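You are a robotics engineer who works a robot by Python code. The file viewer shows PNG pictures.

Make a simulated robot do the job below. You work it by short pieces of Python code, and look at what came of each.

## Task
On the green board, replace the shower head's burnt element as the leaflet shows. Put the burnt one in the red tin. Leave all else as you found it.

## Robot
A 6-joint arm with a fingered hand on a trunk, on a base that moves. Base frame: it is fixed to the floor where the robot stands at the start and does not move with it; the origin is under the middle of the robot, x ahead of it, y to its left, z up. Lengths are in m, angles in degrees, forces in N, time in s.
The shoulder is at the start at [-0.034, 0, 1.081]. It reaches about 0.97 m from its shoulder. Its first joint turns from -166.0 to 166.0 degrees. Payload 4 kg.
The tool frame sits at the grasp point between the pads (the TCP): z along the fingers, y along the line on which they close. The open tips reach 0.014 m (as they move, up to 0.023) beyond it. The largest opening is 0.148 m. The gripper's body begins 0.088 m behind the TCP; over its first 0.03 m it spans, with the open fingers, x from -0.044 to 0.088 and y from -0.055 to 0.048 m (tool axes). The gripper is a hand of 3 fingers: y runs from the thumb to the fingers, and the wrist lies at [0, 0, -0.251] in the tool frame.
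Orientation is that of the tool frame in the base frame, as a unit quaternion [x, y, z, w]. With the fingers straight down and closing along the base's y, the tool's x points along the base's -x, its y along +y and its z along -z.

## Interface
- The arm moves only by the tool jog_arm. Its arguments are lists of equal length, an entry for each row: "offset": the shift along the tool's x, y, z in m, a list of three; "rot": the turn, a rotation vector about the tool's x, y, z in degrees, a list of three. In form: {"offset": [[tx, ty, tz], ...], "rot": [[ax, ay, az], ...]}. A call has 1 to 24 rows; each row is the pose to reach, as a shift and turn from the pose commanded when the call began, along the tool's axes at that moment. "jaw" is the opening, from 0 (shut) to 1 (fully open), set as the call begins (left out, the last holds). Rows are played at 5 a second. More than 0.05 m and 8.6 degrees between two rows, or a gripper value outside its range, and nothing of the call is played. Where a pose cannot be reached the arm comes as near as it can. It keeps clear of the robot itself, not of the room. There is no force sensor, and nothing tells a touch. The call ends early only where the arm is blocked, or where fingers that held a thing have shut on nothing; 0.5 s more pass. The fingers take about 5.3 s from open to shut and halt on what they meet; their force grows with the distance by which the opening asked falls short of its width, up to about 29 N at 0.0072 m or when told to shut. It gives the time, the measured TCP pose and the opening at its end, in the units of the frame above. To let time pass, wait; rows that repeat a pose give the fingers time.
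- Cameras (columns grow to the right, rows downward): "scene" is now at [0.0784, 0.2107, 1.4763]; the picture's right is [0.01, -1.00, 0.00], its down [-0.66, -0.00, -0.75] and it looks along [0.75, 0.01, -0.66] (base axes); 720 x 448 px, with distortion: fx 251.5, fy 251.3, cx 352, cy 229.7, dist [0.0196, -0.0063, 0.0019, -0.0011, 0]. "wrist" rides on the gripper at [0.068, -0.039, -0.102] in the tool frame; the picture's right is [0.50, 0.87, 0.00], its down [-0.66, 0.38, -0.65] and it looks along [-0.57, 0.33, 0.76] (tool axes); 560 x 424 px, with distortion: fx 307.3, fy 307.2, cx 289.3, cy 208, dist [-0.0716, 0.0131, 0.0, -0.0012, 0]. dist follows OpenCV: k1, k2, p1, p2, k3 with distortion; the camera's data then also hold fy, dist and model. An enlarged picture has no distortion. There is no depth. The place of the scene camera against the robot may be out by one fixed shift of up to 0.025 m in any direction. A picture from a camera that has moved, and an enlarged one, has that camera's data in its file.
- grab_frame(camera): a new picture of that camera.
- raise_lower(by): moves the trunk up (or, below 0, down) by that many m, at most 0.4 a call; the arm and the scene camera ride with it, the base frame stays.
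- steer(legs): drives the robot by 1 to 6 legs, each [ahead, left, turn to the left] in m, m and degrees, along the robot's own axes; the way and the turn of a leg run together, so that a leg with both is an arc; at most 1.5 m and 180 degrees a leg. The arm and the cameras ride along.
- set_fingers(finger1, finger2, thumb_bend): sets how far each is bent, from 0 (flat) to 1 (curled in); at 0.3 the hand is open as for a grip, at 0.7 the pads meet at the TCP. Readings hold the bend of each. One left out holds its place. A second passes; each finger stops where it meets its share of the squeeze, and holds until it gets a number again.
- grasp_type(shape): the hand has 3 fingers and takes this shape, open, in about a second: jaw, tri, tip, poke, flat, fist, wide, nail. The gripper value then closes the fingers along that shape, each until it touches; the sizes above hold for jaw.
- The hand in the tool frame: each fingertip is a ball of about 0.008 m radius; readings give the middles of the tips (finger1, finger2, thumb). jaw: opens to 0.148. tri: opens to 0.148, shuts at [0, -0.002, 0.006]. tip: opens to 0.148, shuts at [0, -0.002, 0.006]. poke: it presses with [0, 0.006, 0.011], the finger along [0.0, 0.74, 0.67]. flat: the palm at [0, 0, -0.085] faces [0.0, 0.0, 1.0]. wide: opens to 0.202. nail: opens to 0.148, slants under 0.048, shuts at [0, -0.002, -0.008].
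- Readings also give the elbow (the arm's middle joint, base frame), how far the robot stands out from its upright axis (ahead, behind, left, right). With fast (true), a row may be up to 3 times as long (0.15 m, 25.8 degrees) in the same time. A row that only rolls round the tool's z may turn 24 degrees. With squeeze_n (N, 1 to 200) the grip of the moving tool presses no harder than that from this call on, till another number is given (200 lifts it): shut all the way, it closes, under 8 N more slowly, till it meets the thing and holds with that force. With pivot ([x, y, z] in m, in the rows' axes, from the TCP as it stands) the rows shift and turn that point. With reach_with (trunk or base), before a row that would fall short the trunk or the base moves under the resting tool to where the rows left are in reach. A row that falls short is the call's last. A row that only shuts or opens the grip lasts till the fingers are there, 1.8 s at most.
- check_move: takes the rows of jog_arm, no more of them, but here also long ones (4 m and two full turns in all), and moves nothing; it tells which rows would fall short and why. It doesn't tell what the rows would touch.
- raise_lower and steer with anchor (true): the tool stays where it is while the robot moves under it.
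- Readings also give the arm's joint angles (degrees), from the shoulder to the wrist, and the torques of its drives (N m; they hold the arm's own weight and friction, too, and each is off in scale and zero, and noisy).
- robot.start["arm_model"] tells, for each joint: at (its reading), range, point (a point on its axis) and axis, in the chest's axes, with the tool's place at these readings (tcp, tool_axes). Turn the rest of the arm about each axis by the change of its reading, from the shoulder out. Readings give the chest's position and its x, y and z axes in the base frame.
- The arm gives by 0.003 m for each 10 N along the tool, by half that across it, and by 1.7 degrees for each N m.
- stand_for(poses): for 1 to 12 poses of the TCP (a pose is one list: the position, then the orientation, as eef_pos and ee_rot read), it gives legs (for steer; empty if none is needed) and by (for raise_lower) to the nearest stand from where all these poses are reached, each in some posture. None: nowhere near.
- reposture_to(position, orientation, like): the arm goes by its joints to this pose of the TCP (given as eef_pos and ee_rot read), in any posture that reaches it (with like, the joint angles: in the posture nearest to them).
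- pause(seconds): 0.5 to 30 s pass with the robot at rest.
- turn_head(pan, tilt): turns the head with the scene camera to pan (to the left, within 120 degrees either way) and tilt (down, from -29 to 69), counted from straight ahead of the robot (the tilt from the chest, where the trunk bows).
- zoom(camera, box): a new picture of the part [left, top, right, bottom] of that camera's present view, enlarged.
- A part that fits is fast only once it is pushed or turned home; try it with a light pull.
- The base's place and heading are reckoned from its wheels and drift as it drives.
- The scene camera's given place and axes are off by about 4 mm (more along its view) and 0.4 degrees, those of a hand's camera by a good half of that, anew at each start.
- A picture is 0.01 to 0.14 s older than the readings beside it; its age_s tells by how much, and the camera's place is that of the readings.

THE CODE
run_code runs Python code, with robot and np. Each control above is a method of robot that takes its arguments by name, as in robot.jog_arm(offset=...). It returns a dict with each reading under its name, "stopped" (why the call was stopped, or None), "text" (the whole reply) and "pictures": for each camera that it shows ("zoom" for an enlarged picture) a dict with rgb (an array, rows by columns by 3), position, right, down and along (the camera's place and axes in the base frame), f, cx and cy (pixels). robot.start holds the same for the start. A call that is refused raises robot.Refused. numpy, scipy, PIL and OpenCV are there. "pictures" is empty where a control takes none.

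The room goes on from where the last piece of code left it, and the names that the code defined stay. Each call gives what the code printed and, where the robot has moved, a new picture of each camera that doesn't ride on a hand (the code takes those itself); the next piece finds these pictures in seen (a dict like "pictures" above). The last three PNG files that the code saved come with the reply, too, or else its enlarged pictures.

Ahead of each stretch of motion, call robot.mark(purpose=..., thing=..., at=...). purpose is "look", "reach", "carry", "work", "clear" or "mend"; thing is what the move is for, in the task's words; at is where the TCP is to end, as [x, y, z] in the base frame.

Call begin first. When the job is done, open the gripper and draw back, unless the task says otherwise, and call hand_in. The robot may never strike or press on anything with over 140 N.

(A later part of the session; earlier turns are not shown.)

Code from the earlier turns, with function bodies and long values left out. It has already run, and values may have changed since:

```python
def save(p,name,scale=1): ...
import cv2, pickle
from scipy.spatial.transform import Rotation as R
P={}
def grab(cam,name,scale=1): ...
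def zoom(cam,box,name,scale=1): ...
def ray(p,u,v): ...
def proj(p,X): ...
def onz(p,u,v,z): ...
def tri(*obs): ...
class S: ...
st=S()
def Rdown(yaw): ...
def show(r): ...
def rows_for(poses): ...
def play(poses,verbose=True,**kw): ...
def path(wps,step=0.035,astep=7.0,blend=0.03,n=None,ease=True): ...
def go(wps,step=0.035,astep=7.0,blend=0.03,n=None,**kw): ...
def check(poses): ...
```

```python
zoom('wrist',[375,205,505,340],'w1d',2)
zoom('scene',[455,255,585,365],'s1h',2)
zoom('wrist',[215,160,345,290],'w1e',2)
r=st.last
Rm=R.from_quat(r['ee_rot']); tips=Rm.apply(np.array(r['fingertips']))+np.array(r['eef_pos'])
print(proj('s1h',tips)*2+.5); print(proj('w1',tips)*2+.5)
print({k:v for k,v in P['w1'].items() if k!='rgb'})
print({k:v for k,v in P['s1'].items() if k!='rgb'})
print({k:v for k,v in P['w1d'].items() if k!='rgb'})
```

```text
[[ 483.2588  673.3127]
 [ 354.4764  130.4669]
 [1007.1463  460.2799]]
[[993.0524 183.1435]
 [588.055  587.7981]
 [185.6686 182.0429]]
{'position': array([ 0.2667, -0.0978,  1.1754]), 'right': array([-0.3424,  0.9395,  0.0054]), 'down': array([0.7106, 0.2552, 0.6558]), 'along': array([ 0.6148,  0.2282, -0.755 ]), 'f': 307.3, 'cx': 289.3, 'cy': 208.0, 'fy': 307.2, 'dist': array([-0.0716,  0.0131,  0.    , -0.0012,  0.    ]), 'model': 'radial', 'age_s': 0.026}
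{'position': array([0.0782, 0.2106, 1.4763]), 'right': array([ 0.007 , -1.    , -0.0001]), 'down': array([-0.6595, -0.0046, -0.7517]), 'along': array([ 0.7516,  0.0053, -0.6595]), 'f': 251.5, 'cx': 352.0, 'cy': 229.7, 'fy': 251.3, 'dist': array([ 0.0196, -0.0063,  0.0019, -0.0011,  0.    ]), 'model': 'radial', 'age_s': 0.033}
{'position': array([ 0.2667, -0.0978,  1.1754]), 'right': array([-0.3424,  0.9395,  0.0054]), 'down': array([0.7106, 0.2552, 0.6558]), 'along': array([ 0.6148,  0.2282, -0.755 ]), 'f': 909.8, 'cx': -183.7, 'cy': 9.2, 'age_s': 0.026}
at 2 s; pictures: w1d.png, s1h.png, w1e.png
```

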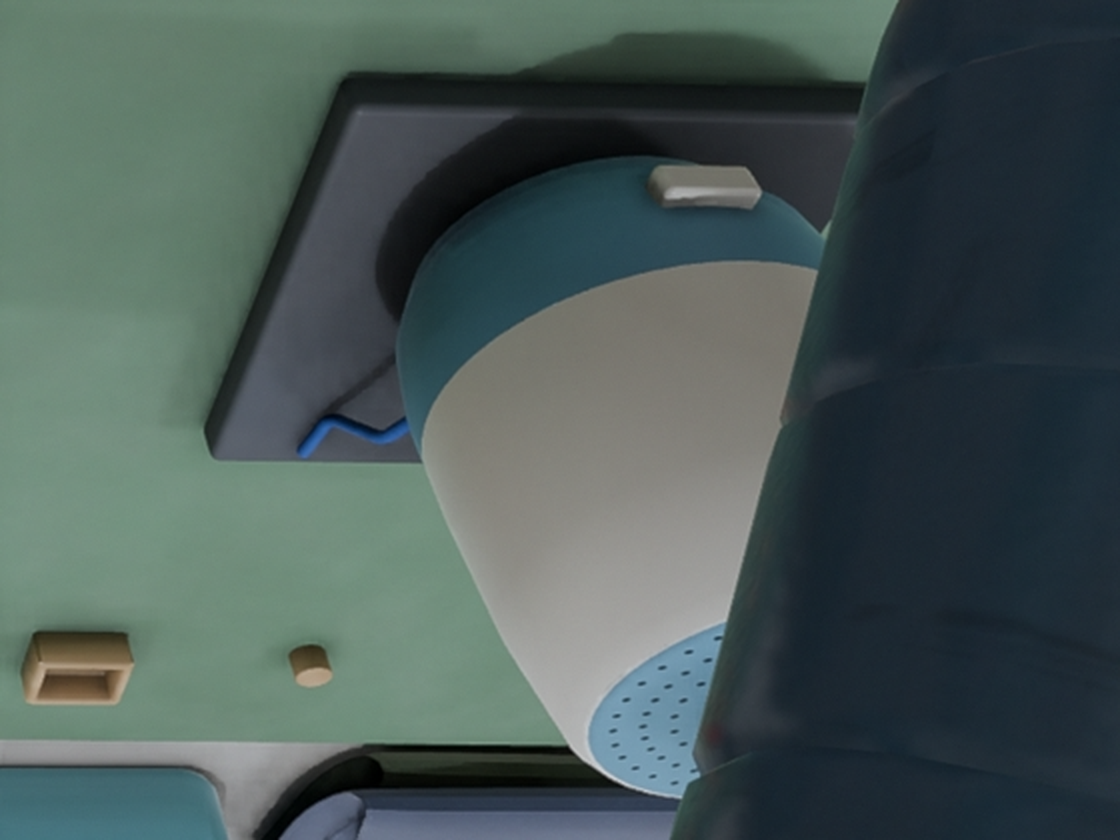

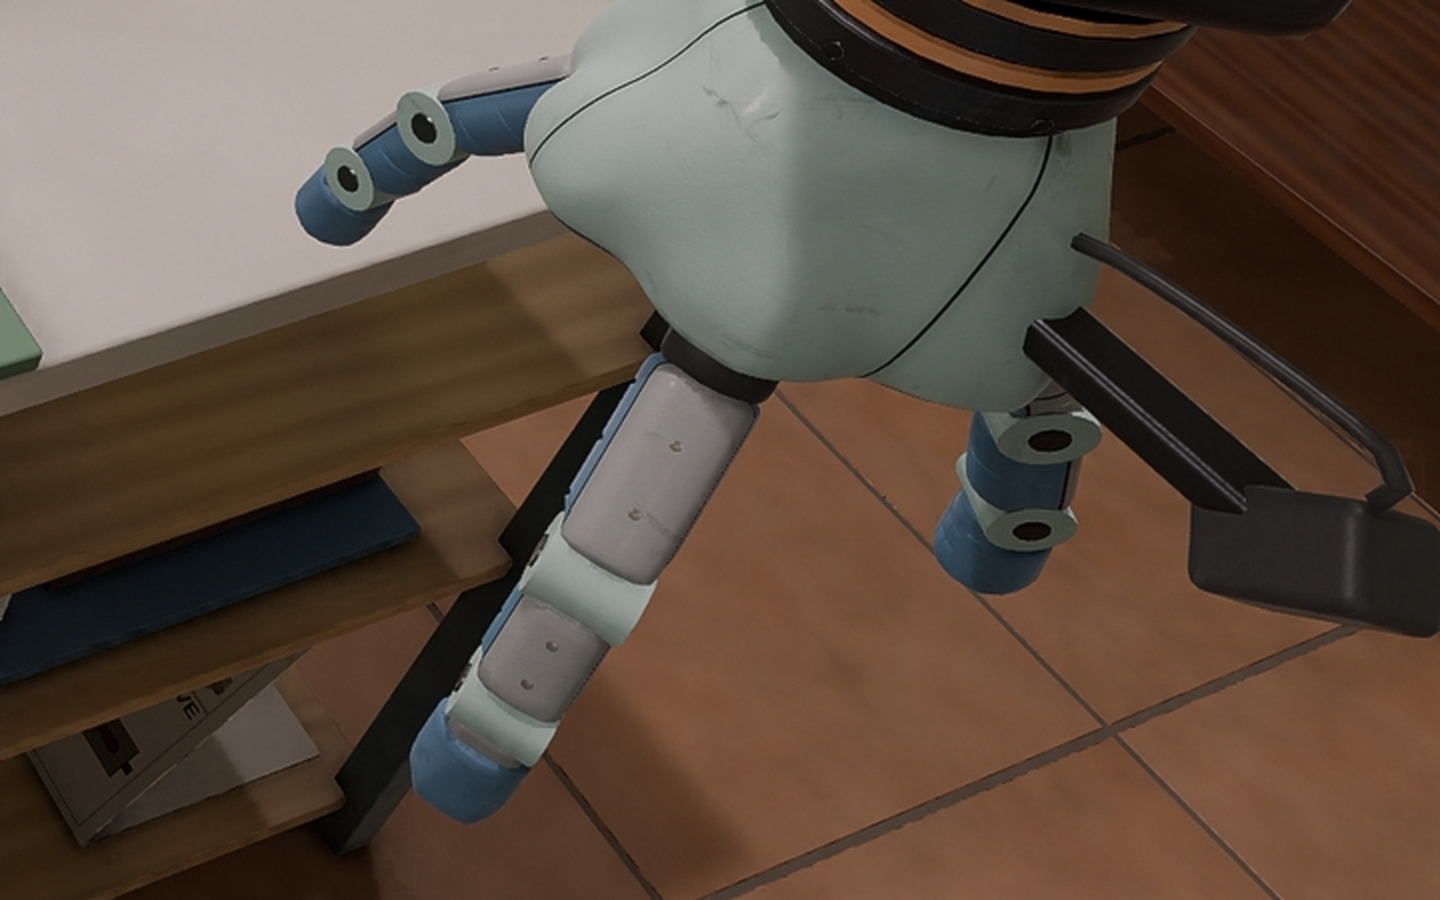

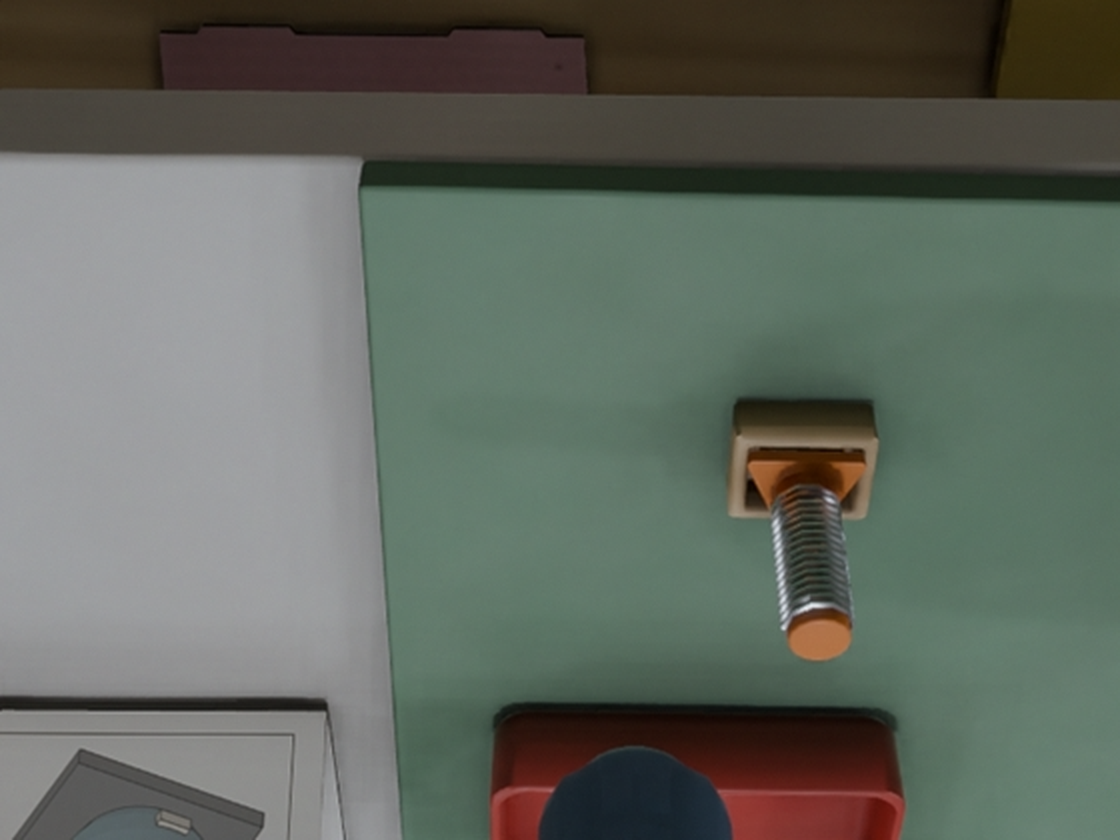

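```python
from scipy.optimize import least_squares
def h(n,u,v): return (n,(u+.5)/2-.5,(v+.5)/2-.5)
OBS={
'eltop':[h('s1b',747,298),h('w1a',563,686),('w0a',227,180)],
'peg':[h('s1c',203,436),h('w1b',986,587)],
'hFL':[h('s1c',413,352),h('w1b',761,619),('w0b',166.5,336.5)],
'hFR':[h('s1c',516,332),h('w1b',656,618),('w0b',122.5,333)],
'plNL':[h('s1a',505,803),('w0b',442,80)],
'plNR':[h('s1a',1047,650),h('w1d',358,111),('w0b',195,45)],
'sel':[h('s1a',787,692),h('w1d',712,179),('w0b',321.5,92)],
'knob':[h('s1a',698,192),('w0b',293,362)],
'bdNR':[h('s1h',42,354),h('w1e',361,184)],
'h2NL':[h('s1b',639,643),h('w1a',684,251),('w0a',314,91)],
'h2NR':[h('s1b',857,580),h('w1a',389,246),('w0a',233,80)],
'bdNL':[h('s1',453,721),h('w0',920,408)],
'bdFR':[h('s1c',1067,139),h('w1c',965,304)],
}
TIPOBS=[(h('s1h',455,780),tips[0].copy()),(h('s1h',332,208),tips[1].copy()),(h('s1h',980,550),tips[2].copy())]
def corr(p,x,iswrist):
    q=dict(p); A=np.stack([p['right'],p['down'],p['along']],1)
    U,_,Vt=np.linalg.svd(A); A=U@Vt
    d,rv=(x[6:9],x[9:12]) if iswrist else (x[0:3],x[3:6])
    q['position']=np.array(p['position'])+A@d
    B=A@R.from_rotvec(rv).as_matrix(); q['right'],q['down'],q['along']=B.T
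    return q
def angres(q,u,v,X):
    o,d=ray(q,u,v); e=(X-o)/np.linalg.norm(X-o)-d
    return np.array([e@q['right'],e@q['down'],e@q['along']])
def bundle(verbose=True):
    names=list(OBS)
    x0=np.r_[np.zeros(12),np.concatenate([tri(*OBS[n])[0] for n in names])]
    def f(x):
        res=[x[0:3]/0.015,x[3:6]/np.radians(.4),x[6:9]/0.0025,x[9:12]/np.radians(.25)]
        Xs={n:x[12+3*i:15+3*i] for i,n in enumerate(names)}
        for n in names:
            for pn,u,v in OBS[n]:
                res.append(angres(corr(P[pn],x,pn[0]=='w'),u,v,Xs[n])/0.0012)
        for (pn,u,v),X in TIPOBS: res.append(angres(corr(P[pn],x,pn[0]=='w'),u,v,X)/0.004)
        res.append(np.array([Xs['bdNR'][2]-Xs['bdNL'][2],Xs['bdNR'][2]-Xs['bdFR'][2],Xs['hFL'][2]-Xs['h2NL'][2],Xs['plNL'][2]-Xs['plNR'][2]])/0.001)
        return np.concatenate(res)
    o=least_squares(f,x0,loss='soft_l1')
    C=np.linalg.inv(o.jac.T@o.jac); sd=np.sqrt(np.diag(C))
    if verbose:
        print('scene',o.x[:3],np.degrees(o.x[3:6]),'wrist',o.x[6:9],np.degrees(o.x[9:12]),'cost',o.cost); print(sd[:12])
        for i,n in enumerate(names): print(n,o.x[12+3*i:15+3*i],sd[12+3*i:15+3*i])
    return o.x[:12]
CAL=bundle()
def C(n): return corr(P[n],CAL,n[0]=='w')
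for n in OBS: print(n,tri(*[(C(a),u,v) for a,u,v in OBS[n]])[1])
```

```text
scene [ 0.0031 -0.0172 -0.0062] [ 0.3471 -0.0535 -0.1673] wrist [-0.0012  0.0027  0.0011] [ 0.3349  0.0346 -0.0443] cost 13.716592083951314
[0.0034 0.0032 0.0029 0.0057 0.0046 0.0026 0.0022 0.0022 0.0023 0.0045
 0.0034 0.0018]
eltop [0.5938 0.0726 0.8734] [0.0029 0.0023 0.0029]
peg [0.7837 0.3685 0.8139] [0.0048 0.0034 0.004 ]
hFL [0.8211 0.3037 0.8179] [0.0047 0.003  0.0035]
hFR [0.8297 0.2692 0.82  ] [0.0046 0.003  0.0038]
plNL [0.4736 0.3443 0.8184] [0.0033 0.0024 0.0032]
plNR [0.5216 0.2054 0.8187] [0.0031 0.0022 0.003 ]
sel [0.4844 0.27   0.8582] [0.003  0.0022 0.003 ]
knob [0.5405 0.2894 0.9823] [0.0035 0.0024 0.0035]
bdNR [ 0.553  -0.0575  0.8044] [0.0031 0.0023 0.0035]
h2NL [0.5761 0.0857 0.8173] [0.0031 0.0024 0.0035]
h2NR [0.5852 0.0514 0.8202] [0.0031 0.0023 0.003 ]
bdNL [0.3592 0.5355 0.8044] [0.0031 0.003  0.0035]
bdFR [0.9533 0.0743 0.8043] [0.006  0.0032 0.0036]
eltop [0.0003, 0.0002, 0.0002]
peg [0.0001, 0.0001]
hFL [0.0003, 0.0004, 0.0006]
hFR [0.0009, 0.0007, 0.0013]
plNL [0.0009, 0.0009]
plNR [0.0006, 0.0001, 0.0005]
sel [0.0004, 0.0004, 0.0008]
knob [0.0002, 0.0002]
bdNR [0.0001, 0.0001]
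h2NL [0.0015, 0.0008, 0.0018]
h2NR [0.0003, 0.0001, 0.0004]
bdNL [0.0001, 0.0001]
bdFR [0.0001, 0.0001]
at 2 s; pictures: none, as the robot has not moved
```

```python
def Z(n,u,v,z,half=True):
    if half: _,u,v=h(n,u,v)
    return onz(C(n),u,v,z)
def fitc(pts):
    pts=np.array(pts)[:,:2]; A=np.c_[2*pts,np.ones(len(pts))]; s=np.linalg.lstsq(A,(pts**2).sum(1),rcond=None)[0]
    r=np.sqrt(s[2]+s[0]**2+s[1]**2); return s[:2],r,np.abs(np.linalg.norm(pts-s[:2],axis=1)-r).max()
kn=[(608,207),(787,188),(698,131),(700,263)]
print('knob',fitc([Z('s1a',u,v,0.981) for u,v in kn]))
blue=[(507,250),(894,235),(700,392),(710,98),(570,352),(840,334),(560,152),(850,140)]
for z in (0.958,0.962,0.966): print('face',z,fitc([Z('s1a',u,v,z) for u,v in blue]))
rim=[(509,520),(550,580),(620,622),(710,636),(800,620),(880,575),(930,513),(946,465)]
for z in (0.86,0.865,0.87,0.875,0.88): print('rim',z,fitc([Z('s1a',u,v,z) for u,v in rim]), fitc([Z('w1d',u,v,z) for u,v in [(422,450),(440,390),(500,335),(600,286),(700,264),(810,268)]]))
print('tin',[Z('s1c',u,v,0.83) for u,v in [(808,394),(1148,320),(1280,530),(915,617)]], Z('s1c',925,671,0.804))
print(tri((C('s1c'),)+h('s1c',925,612)[1:],(C('w1b'),)+h('w1b',498,348)[1:]))
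print('board FL',Z('s1',465,500,0.804))
print('plate FL',Z('s1a',413,349,0.8185),'FR',Z('w1d',215,458,0.8185))
for y in (-150,-120,-90,0,90,120,150):
    print(y,end=' '); check([([0.5405,0.2894,1.05],Rdown(0)),([0.5405,0.2894,0.98],Rdown(y))])
```

```text
knob (array([0.5407, 0.2895]), np.float64(0.021233004910177454), np.float64(0.0001492560230540868))
face 0.958 (array([0.5481, 0.2907]), np.float64(0.04720663859849583), np.float64(0.001262963646922119))
face 0.962 (array([0.5447, 0.2901]), np.float64(0.04685389969121424), np.float64(0.0012535264908345861))
face 0.966 (array([0.5412, 0.2895]), np.float64(0.046501160783936644), np.float64(0.0012440893347509877))
rim 0.86 (array([0.5594, 0.2927]), np.float64(0.06089159342997783), np.float64(0.00011502367749221393)) (array([0.5636, 0.3174]), np.float64(0.06282592810370226), np.float64(0.0005511894699700287))
rim 0.865 (array([0.5557, 0.2921]), np.float64(0.0604108566795506), np.float64(0.00011411557005136519)) (array([0.559 , 0.3108]), np.float64(0.061832875259497676), np.float64(0.0005424771391334751))
rim 0.87 (array([0.552 , 0.2914]), np.float64(0.05993011992912559), np.float64(0.00011320746261631043)) (array([0.5543, 0.3042]), np.float64(0.060839822415297964), np.float64(0.0005337648082946733))
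rim 0.875 (array([0.5482, 0.2907]), np.float64(0.059449383178699106), np.float64(0.00011229935517587802)) (array([0.5497, 0.2977]), np.float64(0.0598467695710949), np.float64(0.0005250524774562393))
rim 0.88 (array([0.5445, 0.2901]), np.float64(0.05896864642827053), np.float64(0.00011139124773619502)) (array([0.545 , 0.2911]), np.float64(0.05885371672689221), np.float64(0.0005163401466193457))
tin [array([0.7888, 0.1737, 0.83  ]), array([0.8255, 0.0611, 0.83  ]), array([0.73  , 0.0311, 0.83  ]), array([0.693 , 0.1441, 0.83  ])] [0.6949 0.1396 0.804 ]
(array([0.6877, 0.1418, 0.8381]), [0.0001, 0.0001])
board FL [0.7589 0.6691 0.804 ]
plate FL [0.6235 0.3947 0.8185] FR [0.6711 0.2538 0.8185]
-150 every row is in reach
fingertips at the last pose, as now bent (base frame): [[0.623, 0.29, 0.974], [0.5, 0.219, 0.974], [0.5, 0.361, 0.974]]
-120 every row is in reach
fingertips at the last pose, as now bent (base frame): [[0.612, 0.331, 0.974], [0.541, 0.208, 0.974], [0.47, 0.331, 0.974]]
-90 every row is in reach
fingertips at the last pose, as now bent (base frame): [[0.582, 0.361, 0.974], [0.582, 0.219, 0.974], [0.459, 0.29, 0.974]]
0 every row is in reach
fingertips at the last pose, as now bent (base frame): [[0.47, 0.331, 0.974], [0.612, 0.331, 0.974], [0.541, 0.208, 0.974]]
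90 every row is in reach
fingertips at the last pose, as now bent (base frame): [[0.5, 0.219, 0.974], [0.5, 0.361, 0.974], [0.623, 0.29, 0.974]]
120 would fall short: row 2 (row 2: joint 6 at its end (1 is at the shoulder); short by 0.004 m and 8.0 degrees; no clear posture reaches the last pose from here; it does with the base 0.0 m ahead and 0.1 to the left; it does with the tool turned by [-4.0, -14.0, 0.0] degrees about the base axes; with reach_with the robot looks for a place from which the rows are in reach)
fingertips at the last pose, as now bent (base frame): [[0.541, 0.208, 0.974], [0.47, 0.331, 0.974], [0.612, 0.331, 0.974]]
150 would fall short: row 2 (row 2: joint 6 at its end (1 is at the shoulder); short by 0.017 m and 38.0 degrees; another posture of the arm reaches the last pose; with reach_with the robot looks for a place from which the rows are in reach)
fingertips at the last pose, as now bent (base frame): [[0.582, 0.219, 0.974], [0.459, 0.29, 0.974], [0.582, 0.361, 0.974]]
at 2 s; pictures: scene
```

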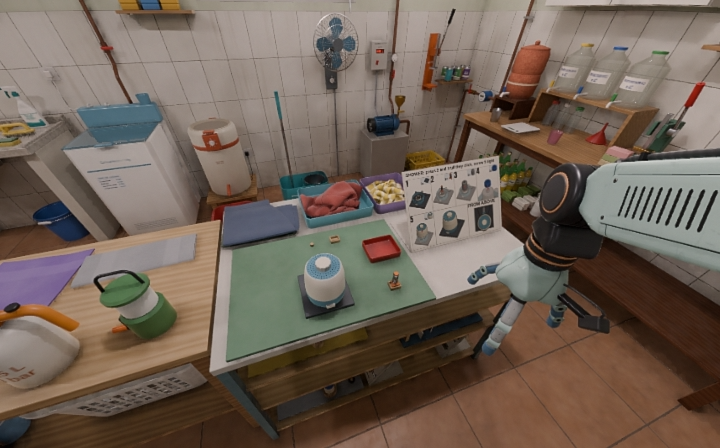

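```python
K=np.array([0.543,0.290])
wps=[([0.42,0.07,1.075],Rdown(-85)),([0.50,0.21,1.06],Rdown(-155)),([K[0],K[1],1.025],Rdown(-220))]
check(wps)
robot.mark(purpose='reach',thing="shower head's cover",at=[K[0],K[1],0.979])
r=go(wps,astep=12,fast=True,jaw=0.5)
grab('wrist','w2',2); zoom('scene',[270,220,390,330],'s2a',2)
```

```text
would fall short: row 3 (row 3: joint 6 at its end (1 is at the shoulder); short by 0.009 m and 28.0 degrees; another posture of the arm reaches the last pose; with reach_with the robot looks for a place from which the rows are in reach)
fingertips at the last pose, as now bent (base frame): [[0.571, 0.213, 1.019], [0.462, 0.305, 1.019], [0.596, 0.353, 1.019]]
t 6.5 stop None pos [0.5434, 0.2895, 1.0265] cmd [0.543 0.29  1.025] yaw -220.3 z [ 0.0007  0.0019 -1.    ] open 0.0733 bend [0.5, 0.5, 0.5]
   tips [[0.0377, 0.0214, 0.0058], [-0.0378, 0.0214, 0.0058], [-0.0006, -0.0455, 0.0058]] 
   q [-28.4, 38.2, 0.0, 55.2, -4.6, 78.1, 159.3] tau [-1.88, -23.77, -0.23, -6.7, -0.03, -0.11, -0.06]
at 6 s; pictures: scene, w2.png, s2a.png
```

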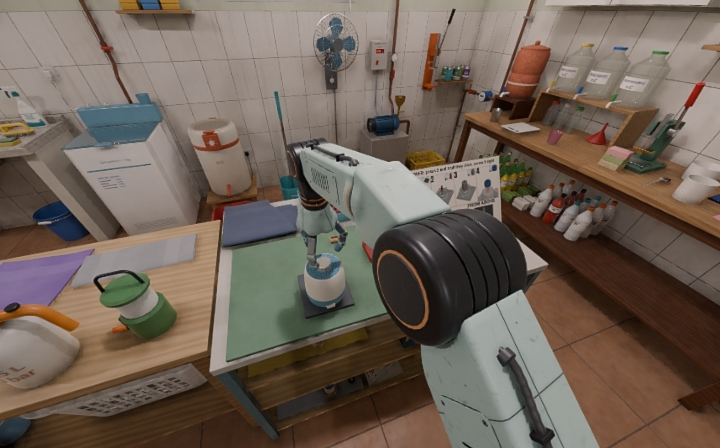

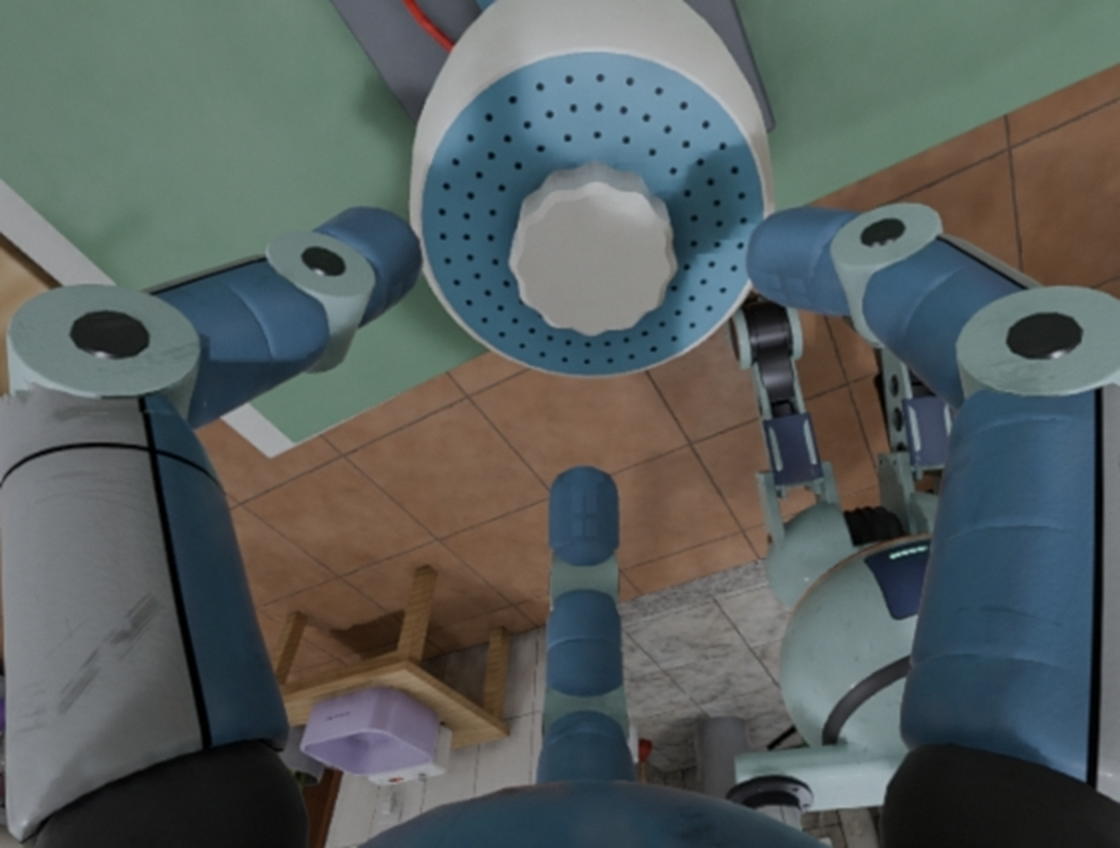

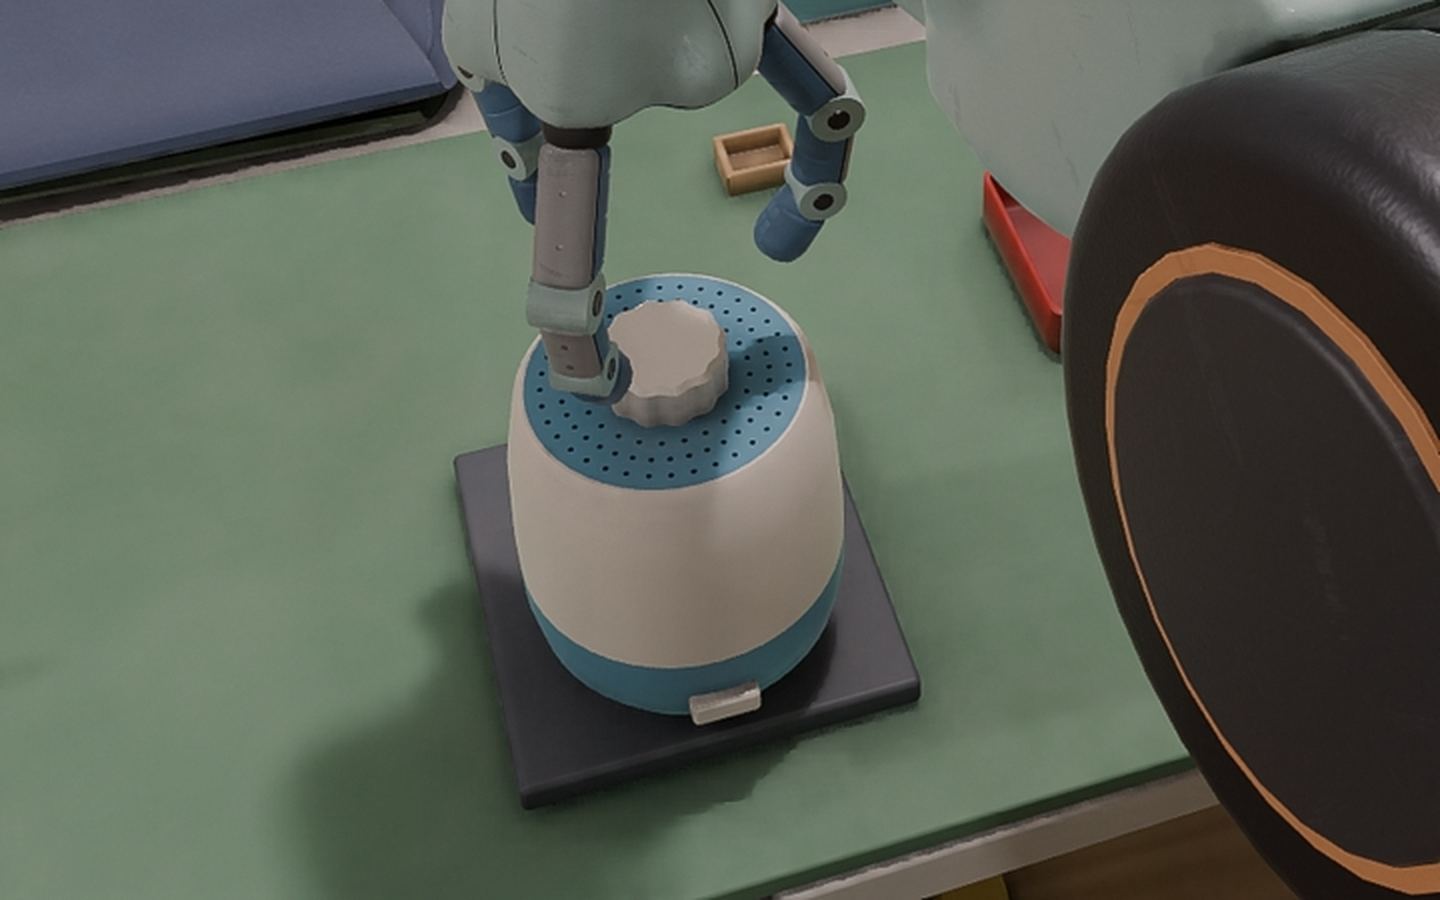

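```python
zoom('wrist',[190,10,400,200],'w2a',2)
def dots(n,lo=4,hi=400):
    im=P[n]['rgb'].astype(np.float32); g=im[...,2]
    bg=cv2.medianBlur(im.astype(np.uint8),21).astype(np.float32)
    blue=(bg[...,2]>bg[...,0]*1.35)
    m=((g<bg[...,2]*0.62)&blue).astype(np.uint8)
    k,lab,stt,cen=cv2.connectedComponentsWithStats(m)
    return np.array([cen[i] for i in range(1,k) if lo<=stt[i,4]<=hi and stt[i,2]<14 and stt[i,3]<14])
def ringfit(n,z,c0,lo=4):
    d=dots(n,lo); q=C(n); X=np.array([onz(q,u,v,z) for u,v in d])[:,:2]; c=np.array(c0)
    for it,tol in enumerate((0.0035,0.003,0.002,0.001,0.0007)):
        rr=np.linalg.norm(X-c,axis=1); r0=0.0412 if it==0 else rad
        sel=np.abs(rr-r0)<tol; c,rad,e=fitc(X[sel])
    return c,rad,e,sel.sum(),X[sel]
X,e=tri((C('s1a'),)+h('s1a',698,192)[1:],(C('w2'),)+h('w2',594,262)[1:]); print(X,e)
for z in (0.958,0.962,0.966):
    print(z,ringfit('w2a',z,Z('w2',593,236,z)[:2])[:4],ringfit('s1a',z,Z('s1a',700,240,z)[:2],2)[:4])
print(P['s2a']['position'],P['s1a']['position'])
```

```text
[0.5433 0.2882 0.9794] [0.0015, 0.0015]
0.958 (array([0.5439, 0.2862]), np.float64(0.04072038315131635), np.float64(0.000659750870069073), np.int64(16)) (array([0.5478, 0.291 ]), np.float64(0.042041566450870656), np.float64(0.0002998007665935415), np.int64(36))
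0.962 (array([0.5418, 0.2871]), np.float64(0.04302157531465839), np.float64(0.0001446611324227784), np.int64(36)) (array([0.5444, 0.2904]), np.float64(0.04172742215569316), np.float64(0.0002975605860177158), np.int64(36))
0.966 (array([0.5436, 0.2869]), np.float64(0.041990630476203925), np.float64(0.0001411945543968035), np.int64(36)) (array([0.5409, 0.2898]), np.float64(0.041413277860518904), np.float64(0.00029532040544578975), np.int64(36))
[0.0782 0.2106 1.4763] [0.0782 0.2106 1.4763]
at 6 s; pictures: w2a.png
```

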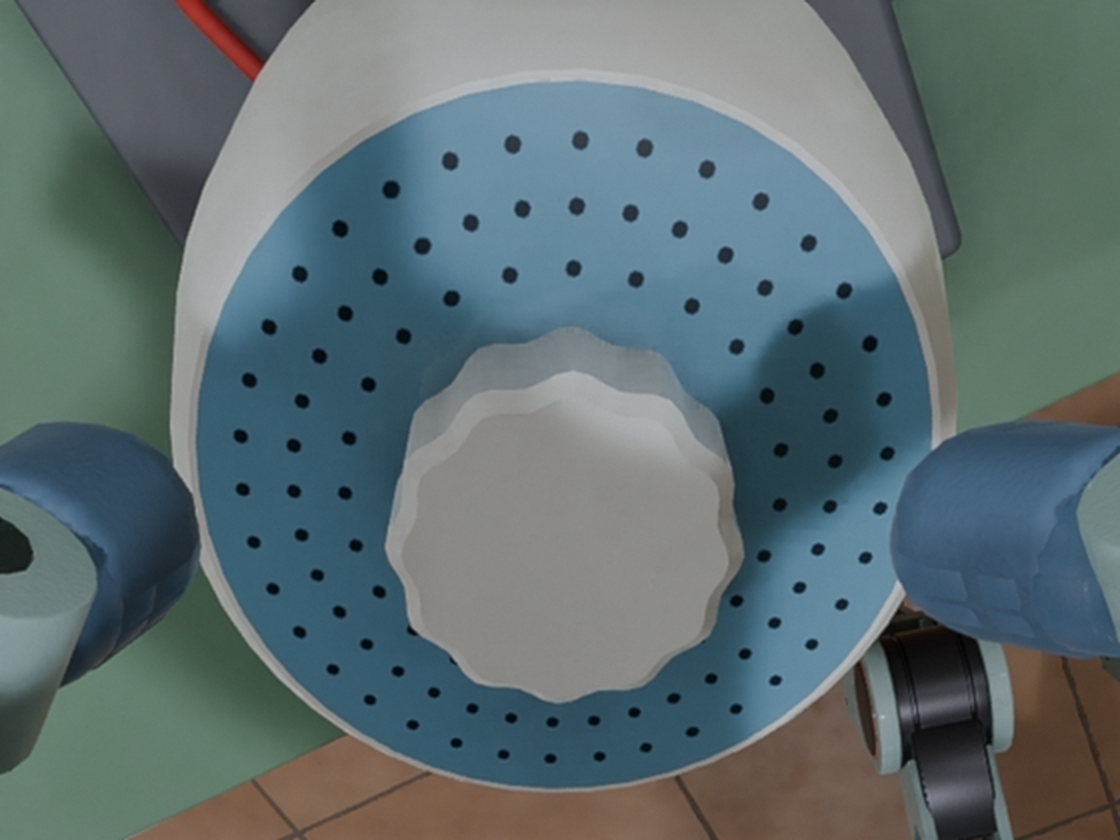

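```python
def ringpix(n,z,c0,lo=4):
    c,rad,e,k,X=ringfit(n,z,c0,lo)
    a=np.degrees(np.arctan2(X[:,1]-c[1],X[:,0]-c[0]))%360; o=np.argsort(a)
    return a[o],proj(C(n),np.c_[X[o],np.full(len(X),z)])
a1,u1=ringpix('w2a',0.966,[0.5436,0.2869]); a2,u2=ringpix('s1a',0.966,[0.5409,0.2898],2)
print(a1[:5],a2[:5],(a1-a2).mean())
for i in range(0,36,6): OBS['d%d'%i]=[('w2a',*u1[i]),('s1a',*u2[i])]
OBS['plNR'].append(h('w2a',958,247)); OBS['bdNL'].append(h('w2',294,444))
OBS['knob'].append(h('w2a',565,556))
CAL=bundle()
for n in OBS: print(n,tri(*[(C(a),u,v) for a,u,v in OBS[n]])[1])
for z in (0.964,0.966,0.968):
    print(z,ringfit('w2a',z,[0.5436,0.288])[:4],ringfit('s1a',z,Z('s1a',700,240,z)[:2],2)[:4])
```

```text
[ 8.2062 18.3512 28.4872 38.2808 48.537 ] [ 8.2447 18.3051 28.467  38.1122 48.7622] -0.11422138747374018
scene [ 0.0041 -0.0179 -0.0055] [ 0.2864 -0.0406 -0.1411] wrist [-0.0038  0.001   0.0028] [ 0.2073  0.1837 -0.0025] cost 22.889801134820708
[0.0025 0.0025 0.0021 0.0039 0.0034 0.0022 0.0008 0.0017 0.0018 0.0032
 0.0024 0.0015]
eltop [0.595  0.0715 0.8714] [0.0013 0.0008 0.0026]
peg [0.7836 0.3671 0.814 ] [0.0027 0.002  0.0037]
hFL [0.8216 0.3028 0.8171] [0.0027 0.0016 0.0032]
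hFR [0.83   0.2683 0.8194] [0.0027 0.0015 0.0034]
plNL [0.4733 0.3422 0.8192] [0.0016 0.0013 0.0029]
plNR [0.521  0.2028 0.8196] [0.0005 0.0007 0.0026]
sel [0.4851 0.2688 0.857 ] [0.0011 0.0009 0.0027]
knob [0.5434 0.289  0.9794] [0.0007 0.0005 0.0023]
bdNR [ 0.5523 -0.0587  0.8049] [0.0013 0.0008 0.003 ]
h2NL [0.5766 0.0844 0.8164] [0.0017 0.0012 0.0033]
h2NR [0.5865 0.0505 0.8181] [0.0014 0.0009 0.0026]
bdNL [0.3592 0.5341 0.8052] [0.001  0.0012 0.003 ]
bdFR [0.9518 0.0731 0.8047] [0.0034 0.0017 0.0031]
d0 [0.5851 0.2951 0.9625] [0.0007 0.0006 0.0025]
d6 [0.559  0.3283 0.9629] [0.0008 0.0006 0.0025]
d12 [0.5177 0.3221 0.9633] [0.0008 0.0005 0.0024]
d18 [0.5021 0.283  0.9635] [0.0008 0.0005 0.0023]
d24 [0.528  0.2498 0.9635] [0.0008 0.0005 0.0024]
d30 [0.5694 0.2558 0.963 ] [0.0008 0.0006 0.0025]
eltop [0.0001, 0.0002, 0.0002]
peg [0.0001, 0.0001]
hFL [0.0003, 0.0002, 0.0004]
hFR [0.0008, 0.0005, 0.001]
plNL [0.0009, 0.0009]
plNR [0.0007, 0.0004, 0.0012, 0.001]
sel [0.0004, 0.0004, 0.0007]
knob [0.0003, 0.0001, 0.0002]
bdNR [0.0001, 0.0001]
h2NL [0.0019, 0.0008, 0.0021]
h2NR [0.0002, 0.0002, 0.0004]
bdNL [0.0003, 0.0012, 0.0012]
bdFR [0.0001, 0.0001]
d0 [0.0, 0.0]
d6 [0.0003, 0.0003]
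d12 [0.0002, 0.0002]
d18 [0.0, 0.0]
d24 [0.0002, 0.0002]
d30 [0.0003, 0.0003]
0.964 (array([0.5439, 0.2889]), np.float64(0.04194745269288074), np.float64(0.00012282648023521914), np.int64(36)) (array([0.5428, 0.2889]), np.float64(0.041521269991579665), np.float64(0.0003008705380733931), np.int64(36))
0.966 (array([0.5448, 0.2888]), np.float64(0.04143115709230722), np.float64(0.0001213147133145645), np.int64(36)) (array([0.541 , 0.2885]), np.float64(0.04136440626642297), np.float64(0.00029973387550727426), np.int64(36))
0.968 (array([0.5457, 0.2887]), np.float64(0.04091486149173618), np.float64(0.00011980294639537398), np.int64(36)) (array([0.5393, 0.2882]), np.float64(0.04120754254126174), np.float64(0.0002985972129361525), np.int64(36))
at 6 s; pictures: none, as the robot has not moved
```

```python
K=np.array([0.5437,0.2890])
r=go([([K[0],K[1]+0.0003,0.9785],Rdown(-207))],step=0.015,jaw=0.40)
r=play([(st.p,st.R)],jaw=0.0)
grab('wrist','w3',2); zoom('scene',[280,235,370,325],'s3a',2)
```

```text
t 7.9 stop None pos [0.5438, 0.2904, 0.9808] cmd [0.5437 0.2893 0.9785] yaw -207.1 z [ 0. -0. -1.] open 0.0594 bend [0.55, 0.55, 0.54]
   tips [[0.0307, 0.0183, 0.005], [-0.0305, 0.0178, 0.0052], [-0.0003, -0.0371, 0.0063]] 
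   q [-28.0, 40.2, 0.0, 59.0, -4.7, 72.5, 146.1] tau [-1.69, -21.28, -0.22, -4.98, -0.05, -0.03, -0.1]
t 9.8 stop None pos [0.5428, 0.2911, 0.9794] cmd [0.5437 0.2893 0.9785] yaw -206.9 z [ 0. -0. -1.] open 0.0391 bend [0.6, 0.61, 0.61]
   tips [[0.0228, 0.0137, 0.0033], [-0.0232, 0.013, 0.0036], [-0.0005, -0.0223, 0.0043]] 
   q [-28.0, 40.3, 0.0, 59.1, -4.7, 72.3, 146.1] tau [-1.67, -23.03, -0.24, -6.09, -0.04, -0.38, 0.0]
at 10 s; pictures: scene, w3.png, s3a.png
```

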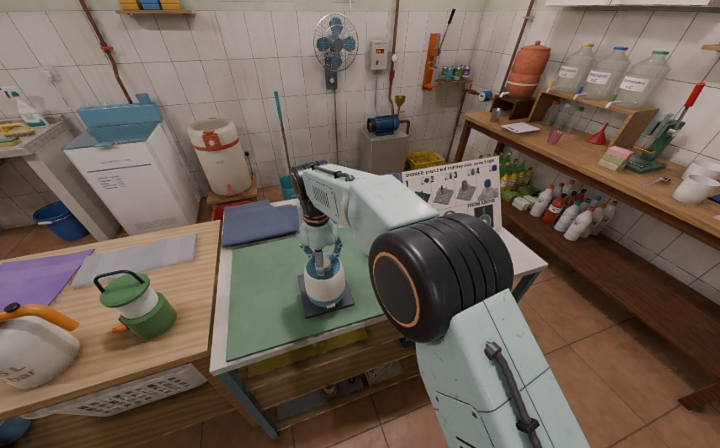

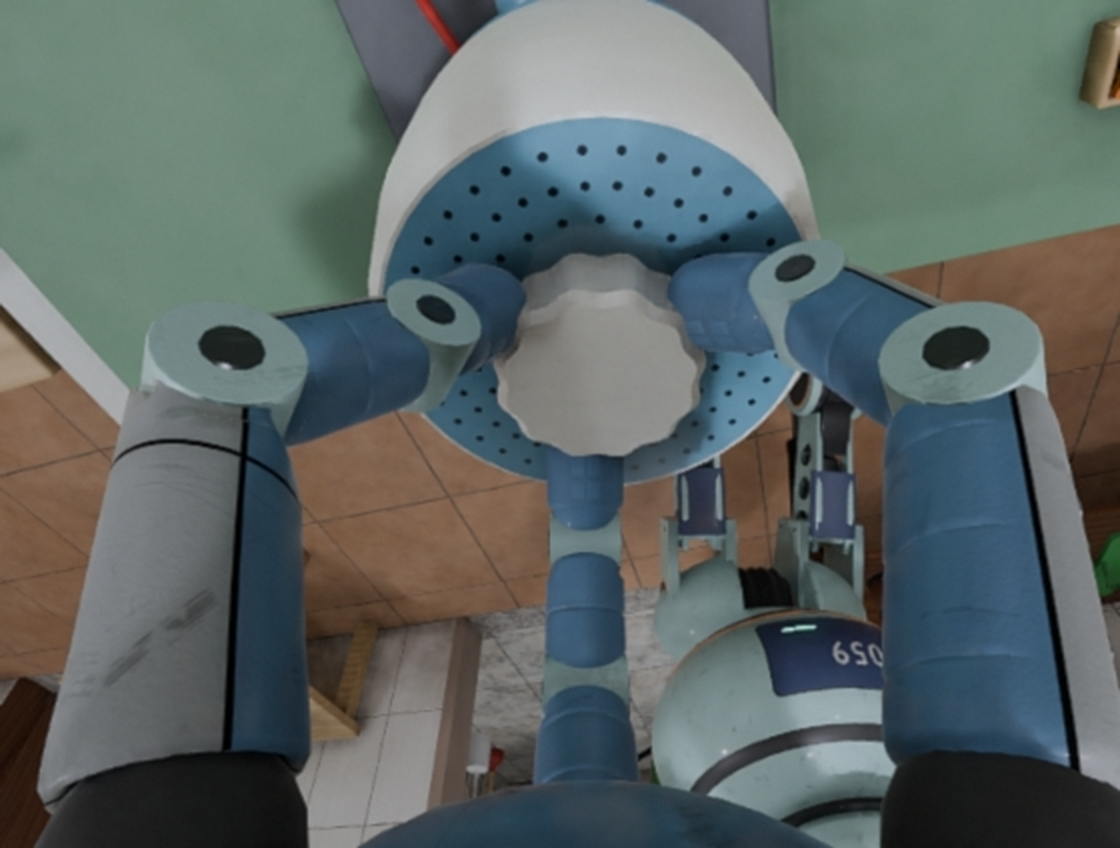

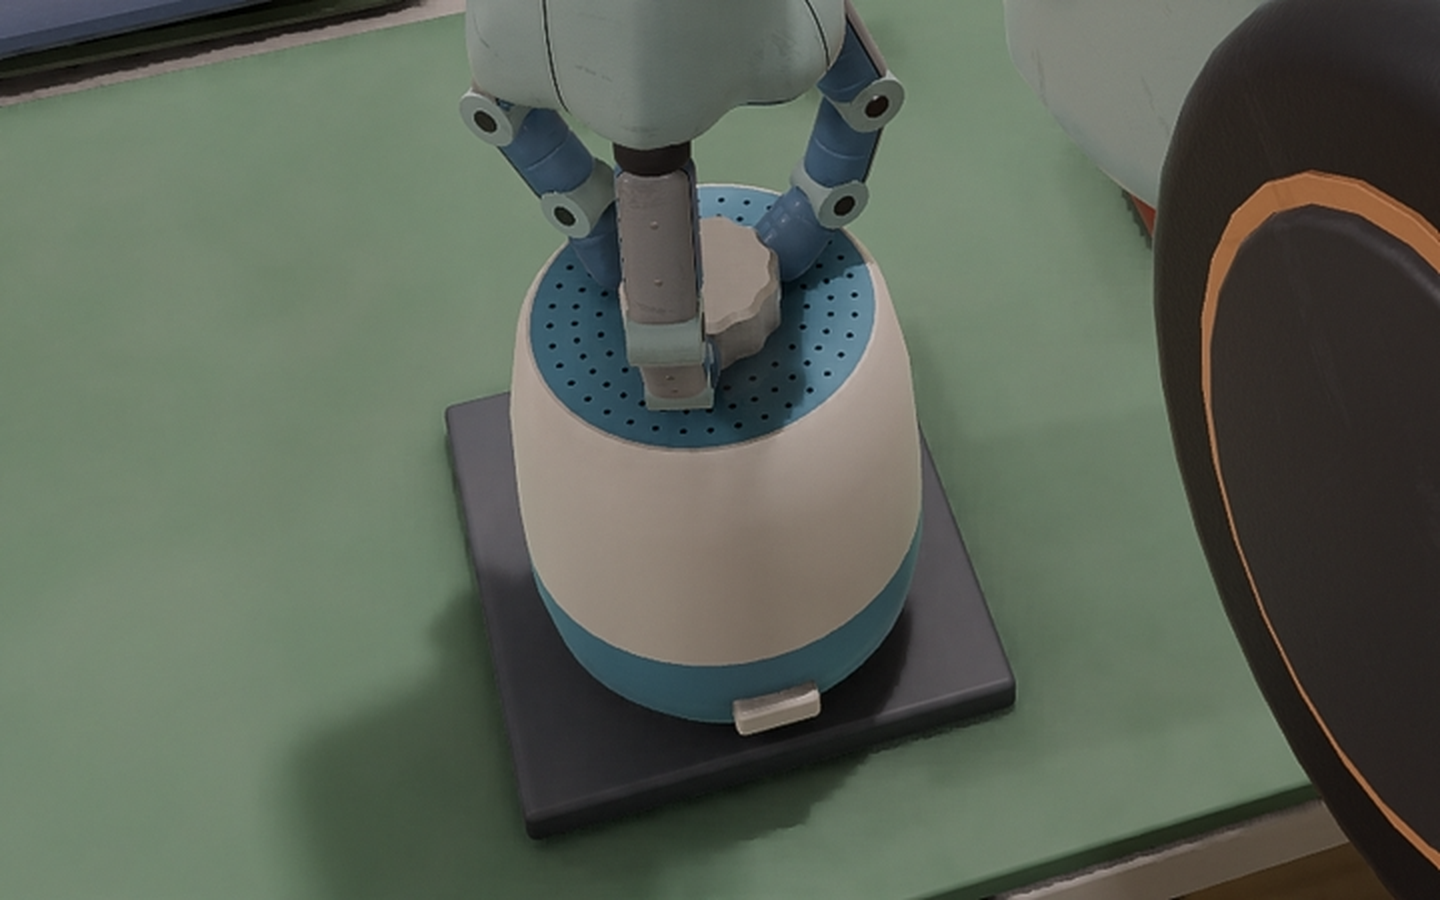

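```python
def totool(X,r=None):
    r=r or st.last
    return R.from_quat(r['ee_rot']).inv().apply(np.array(X)-np.array(r['eef_pos']))
zoom('wrist',[170,45,430,255],'w3a',2)
for z in (0.962,0.9635,0.965):
    c,rad,e,k,_=ringfit('w3a',z,[0.543,0.2885]); print(z,c,rad,e,k,totool([c[0],c[1],z]))
t=np.array(st.last['fingertips']); print(fitc(t))
print(totool(P['w3']['position']))
print(st.last['text'])
```

```text
0.962 [0.5428 0.2889] 0.04270049945610833 0.0003516996916083717 23 [0.001  0.002  0.0174]
0.9635 [0.5438 0.289 ] 0.04215764651184166 0.0003472285211140111 23 [0.0018 0.0014 0.0159]
0.965 [0.5448 0.2891] 0.041614793567580674 0.00034275735062502116 23 [0.0027 0.0009 0.0144]
(array([-0.    ,  0.0029]), np.float64(0.025247639044564108), np.float64(6.938893903907228e-18))
[ 0.0705 -0.0394 -0.1021]
t: 9.8
eef_pos: [0.5428, 0.2911, 0.9794]
ee_rot: [0.973, -0.233, 0.0, 0.0]
opening: 0.0391
shape: jaw
bend: [0.6, 0.61, 0.61]
fingertips: [[0.0228, 0.0137, 0.0033], [-0.0232, 0.013, 0.0036], [-0.0005, -0.0223, 0.0043]]
joint angles: [-28.0, 40.3, 0.0, 59.1, -4.7, 72.3, 146.1]
joint torques: [-1.67, -23.03, -0.24, -6.09, -0.04, -0.38, 0.0]
elbow: [0.2462, 0.1255, 1.2984]
joints allow a turn about the tool's z of: [20.0, -310.0]
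trunk travel left (down, up): [-0.233, 0.084]
robot x, y, heading: [-0.0023, 0.0012, -0.1]
stands out: [0.653, 0.3, 0.354, 0.26]
chest position: [-0.0628, 0.0007, 1.0856]
chest axes: [[0.9864, 0.0, -0.1643], [0.0, 1.0, 0.0001], [0.1643, -0.0001, 0.9864]]
head pan, tilt: [0.4, 41.3]
at 10 s; pictures: w3a.png
```

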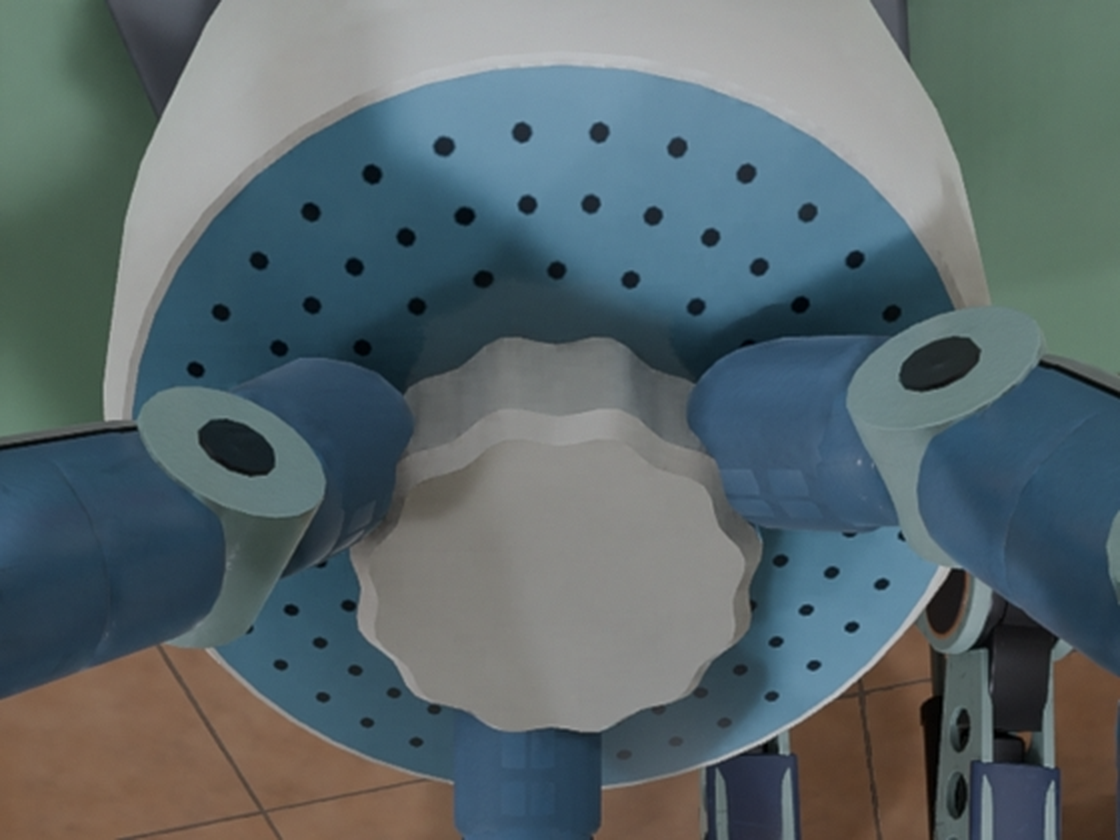

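```python
def yawof(Rr):
    M=Rr.as_matrix(); return np.degrees(np.arctan2(M[1,1],M[0,1]))-90
def turn(deg,dz,piv=(0,0.002,0),per=8.4,**kw):
    n=int(np.ceil(abs(deg)/per)); c=st.p+st.R.apply(piv); ps=[]
    for i in range(1,n+1):
        Rr=R.from_euler('z',deg*i/n,degrees=True)*st.R
        ps.append((c-Rr.apply(piv)+[0,0,dz*i/n],Rr))
    return play(ps,**kw)
robot.mark(purpose='work',thing="shower head's cover",at=[K[0],K[1],0.982])
r=turn(90,0.0008)
g=robot.grab_frame(camera='wrist'); print(g.keys(), g['text'])
zoom('wrist',[170,45,430,255],'w4a',2); zoom('scene',[280,235,370,325],'s4a',2)
```

```text
t 12.4 stop None pos [0.5404, 0.2891, 0.9802] cmd [0.541  0.2884 0.9793] yaw -117.3 z [-0.0021  0.0034 -1.    ] open 0.0387 bend [0.61, 0.61, 0.61]
   tips [[0.0232, 0.0128, 0.0042], [-0.0218, 0.013, 0.0042], [-0.0003, -0.0227, 0.0046]] 
   q [-27.9, 39.5, 0.0, 60.5, -4.4, 71.7, 56.1] tau [-2.88, -21.39, -0.22, -6.98, 0.23, -0.96, -0.07]
dict_keys(['stopped', 'text', 'taken', 'pictures']) taken
at 12 s; pictures: scene, w4a.png, s4a.png
```

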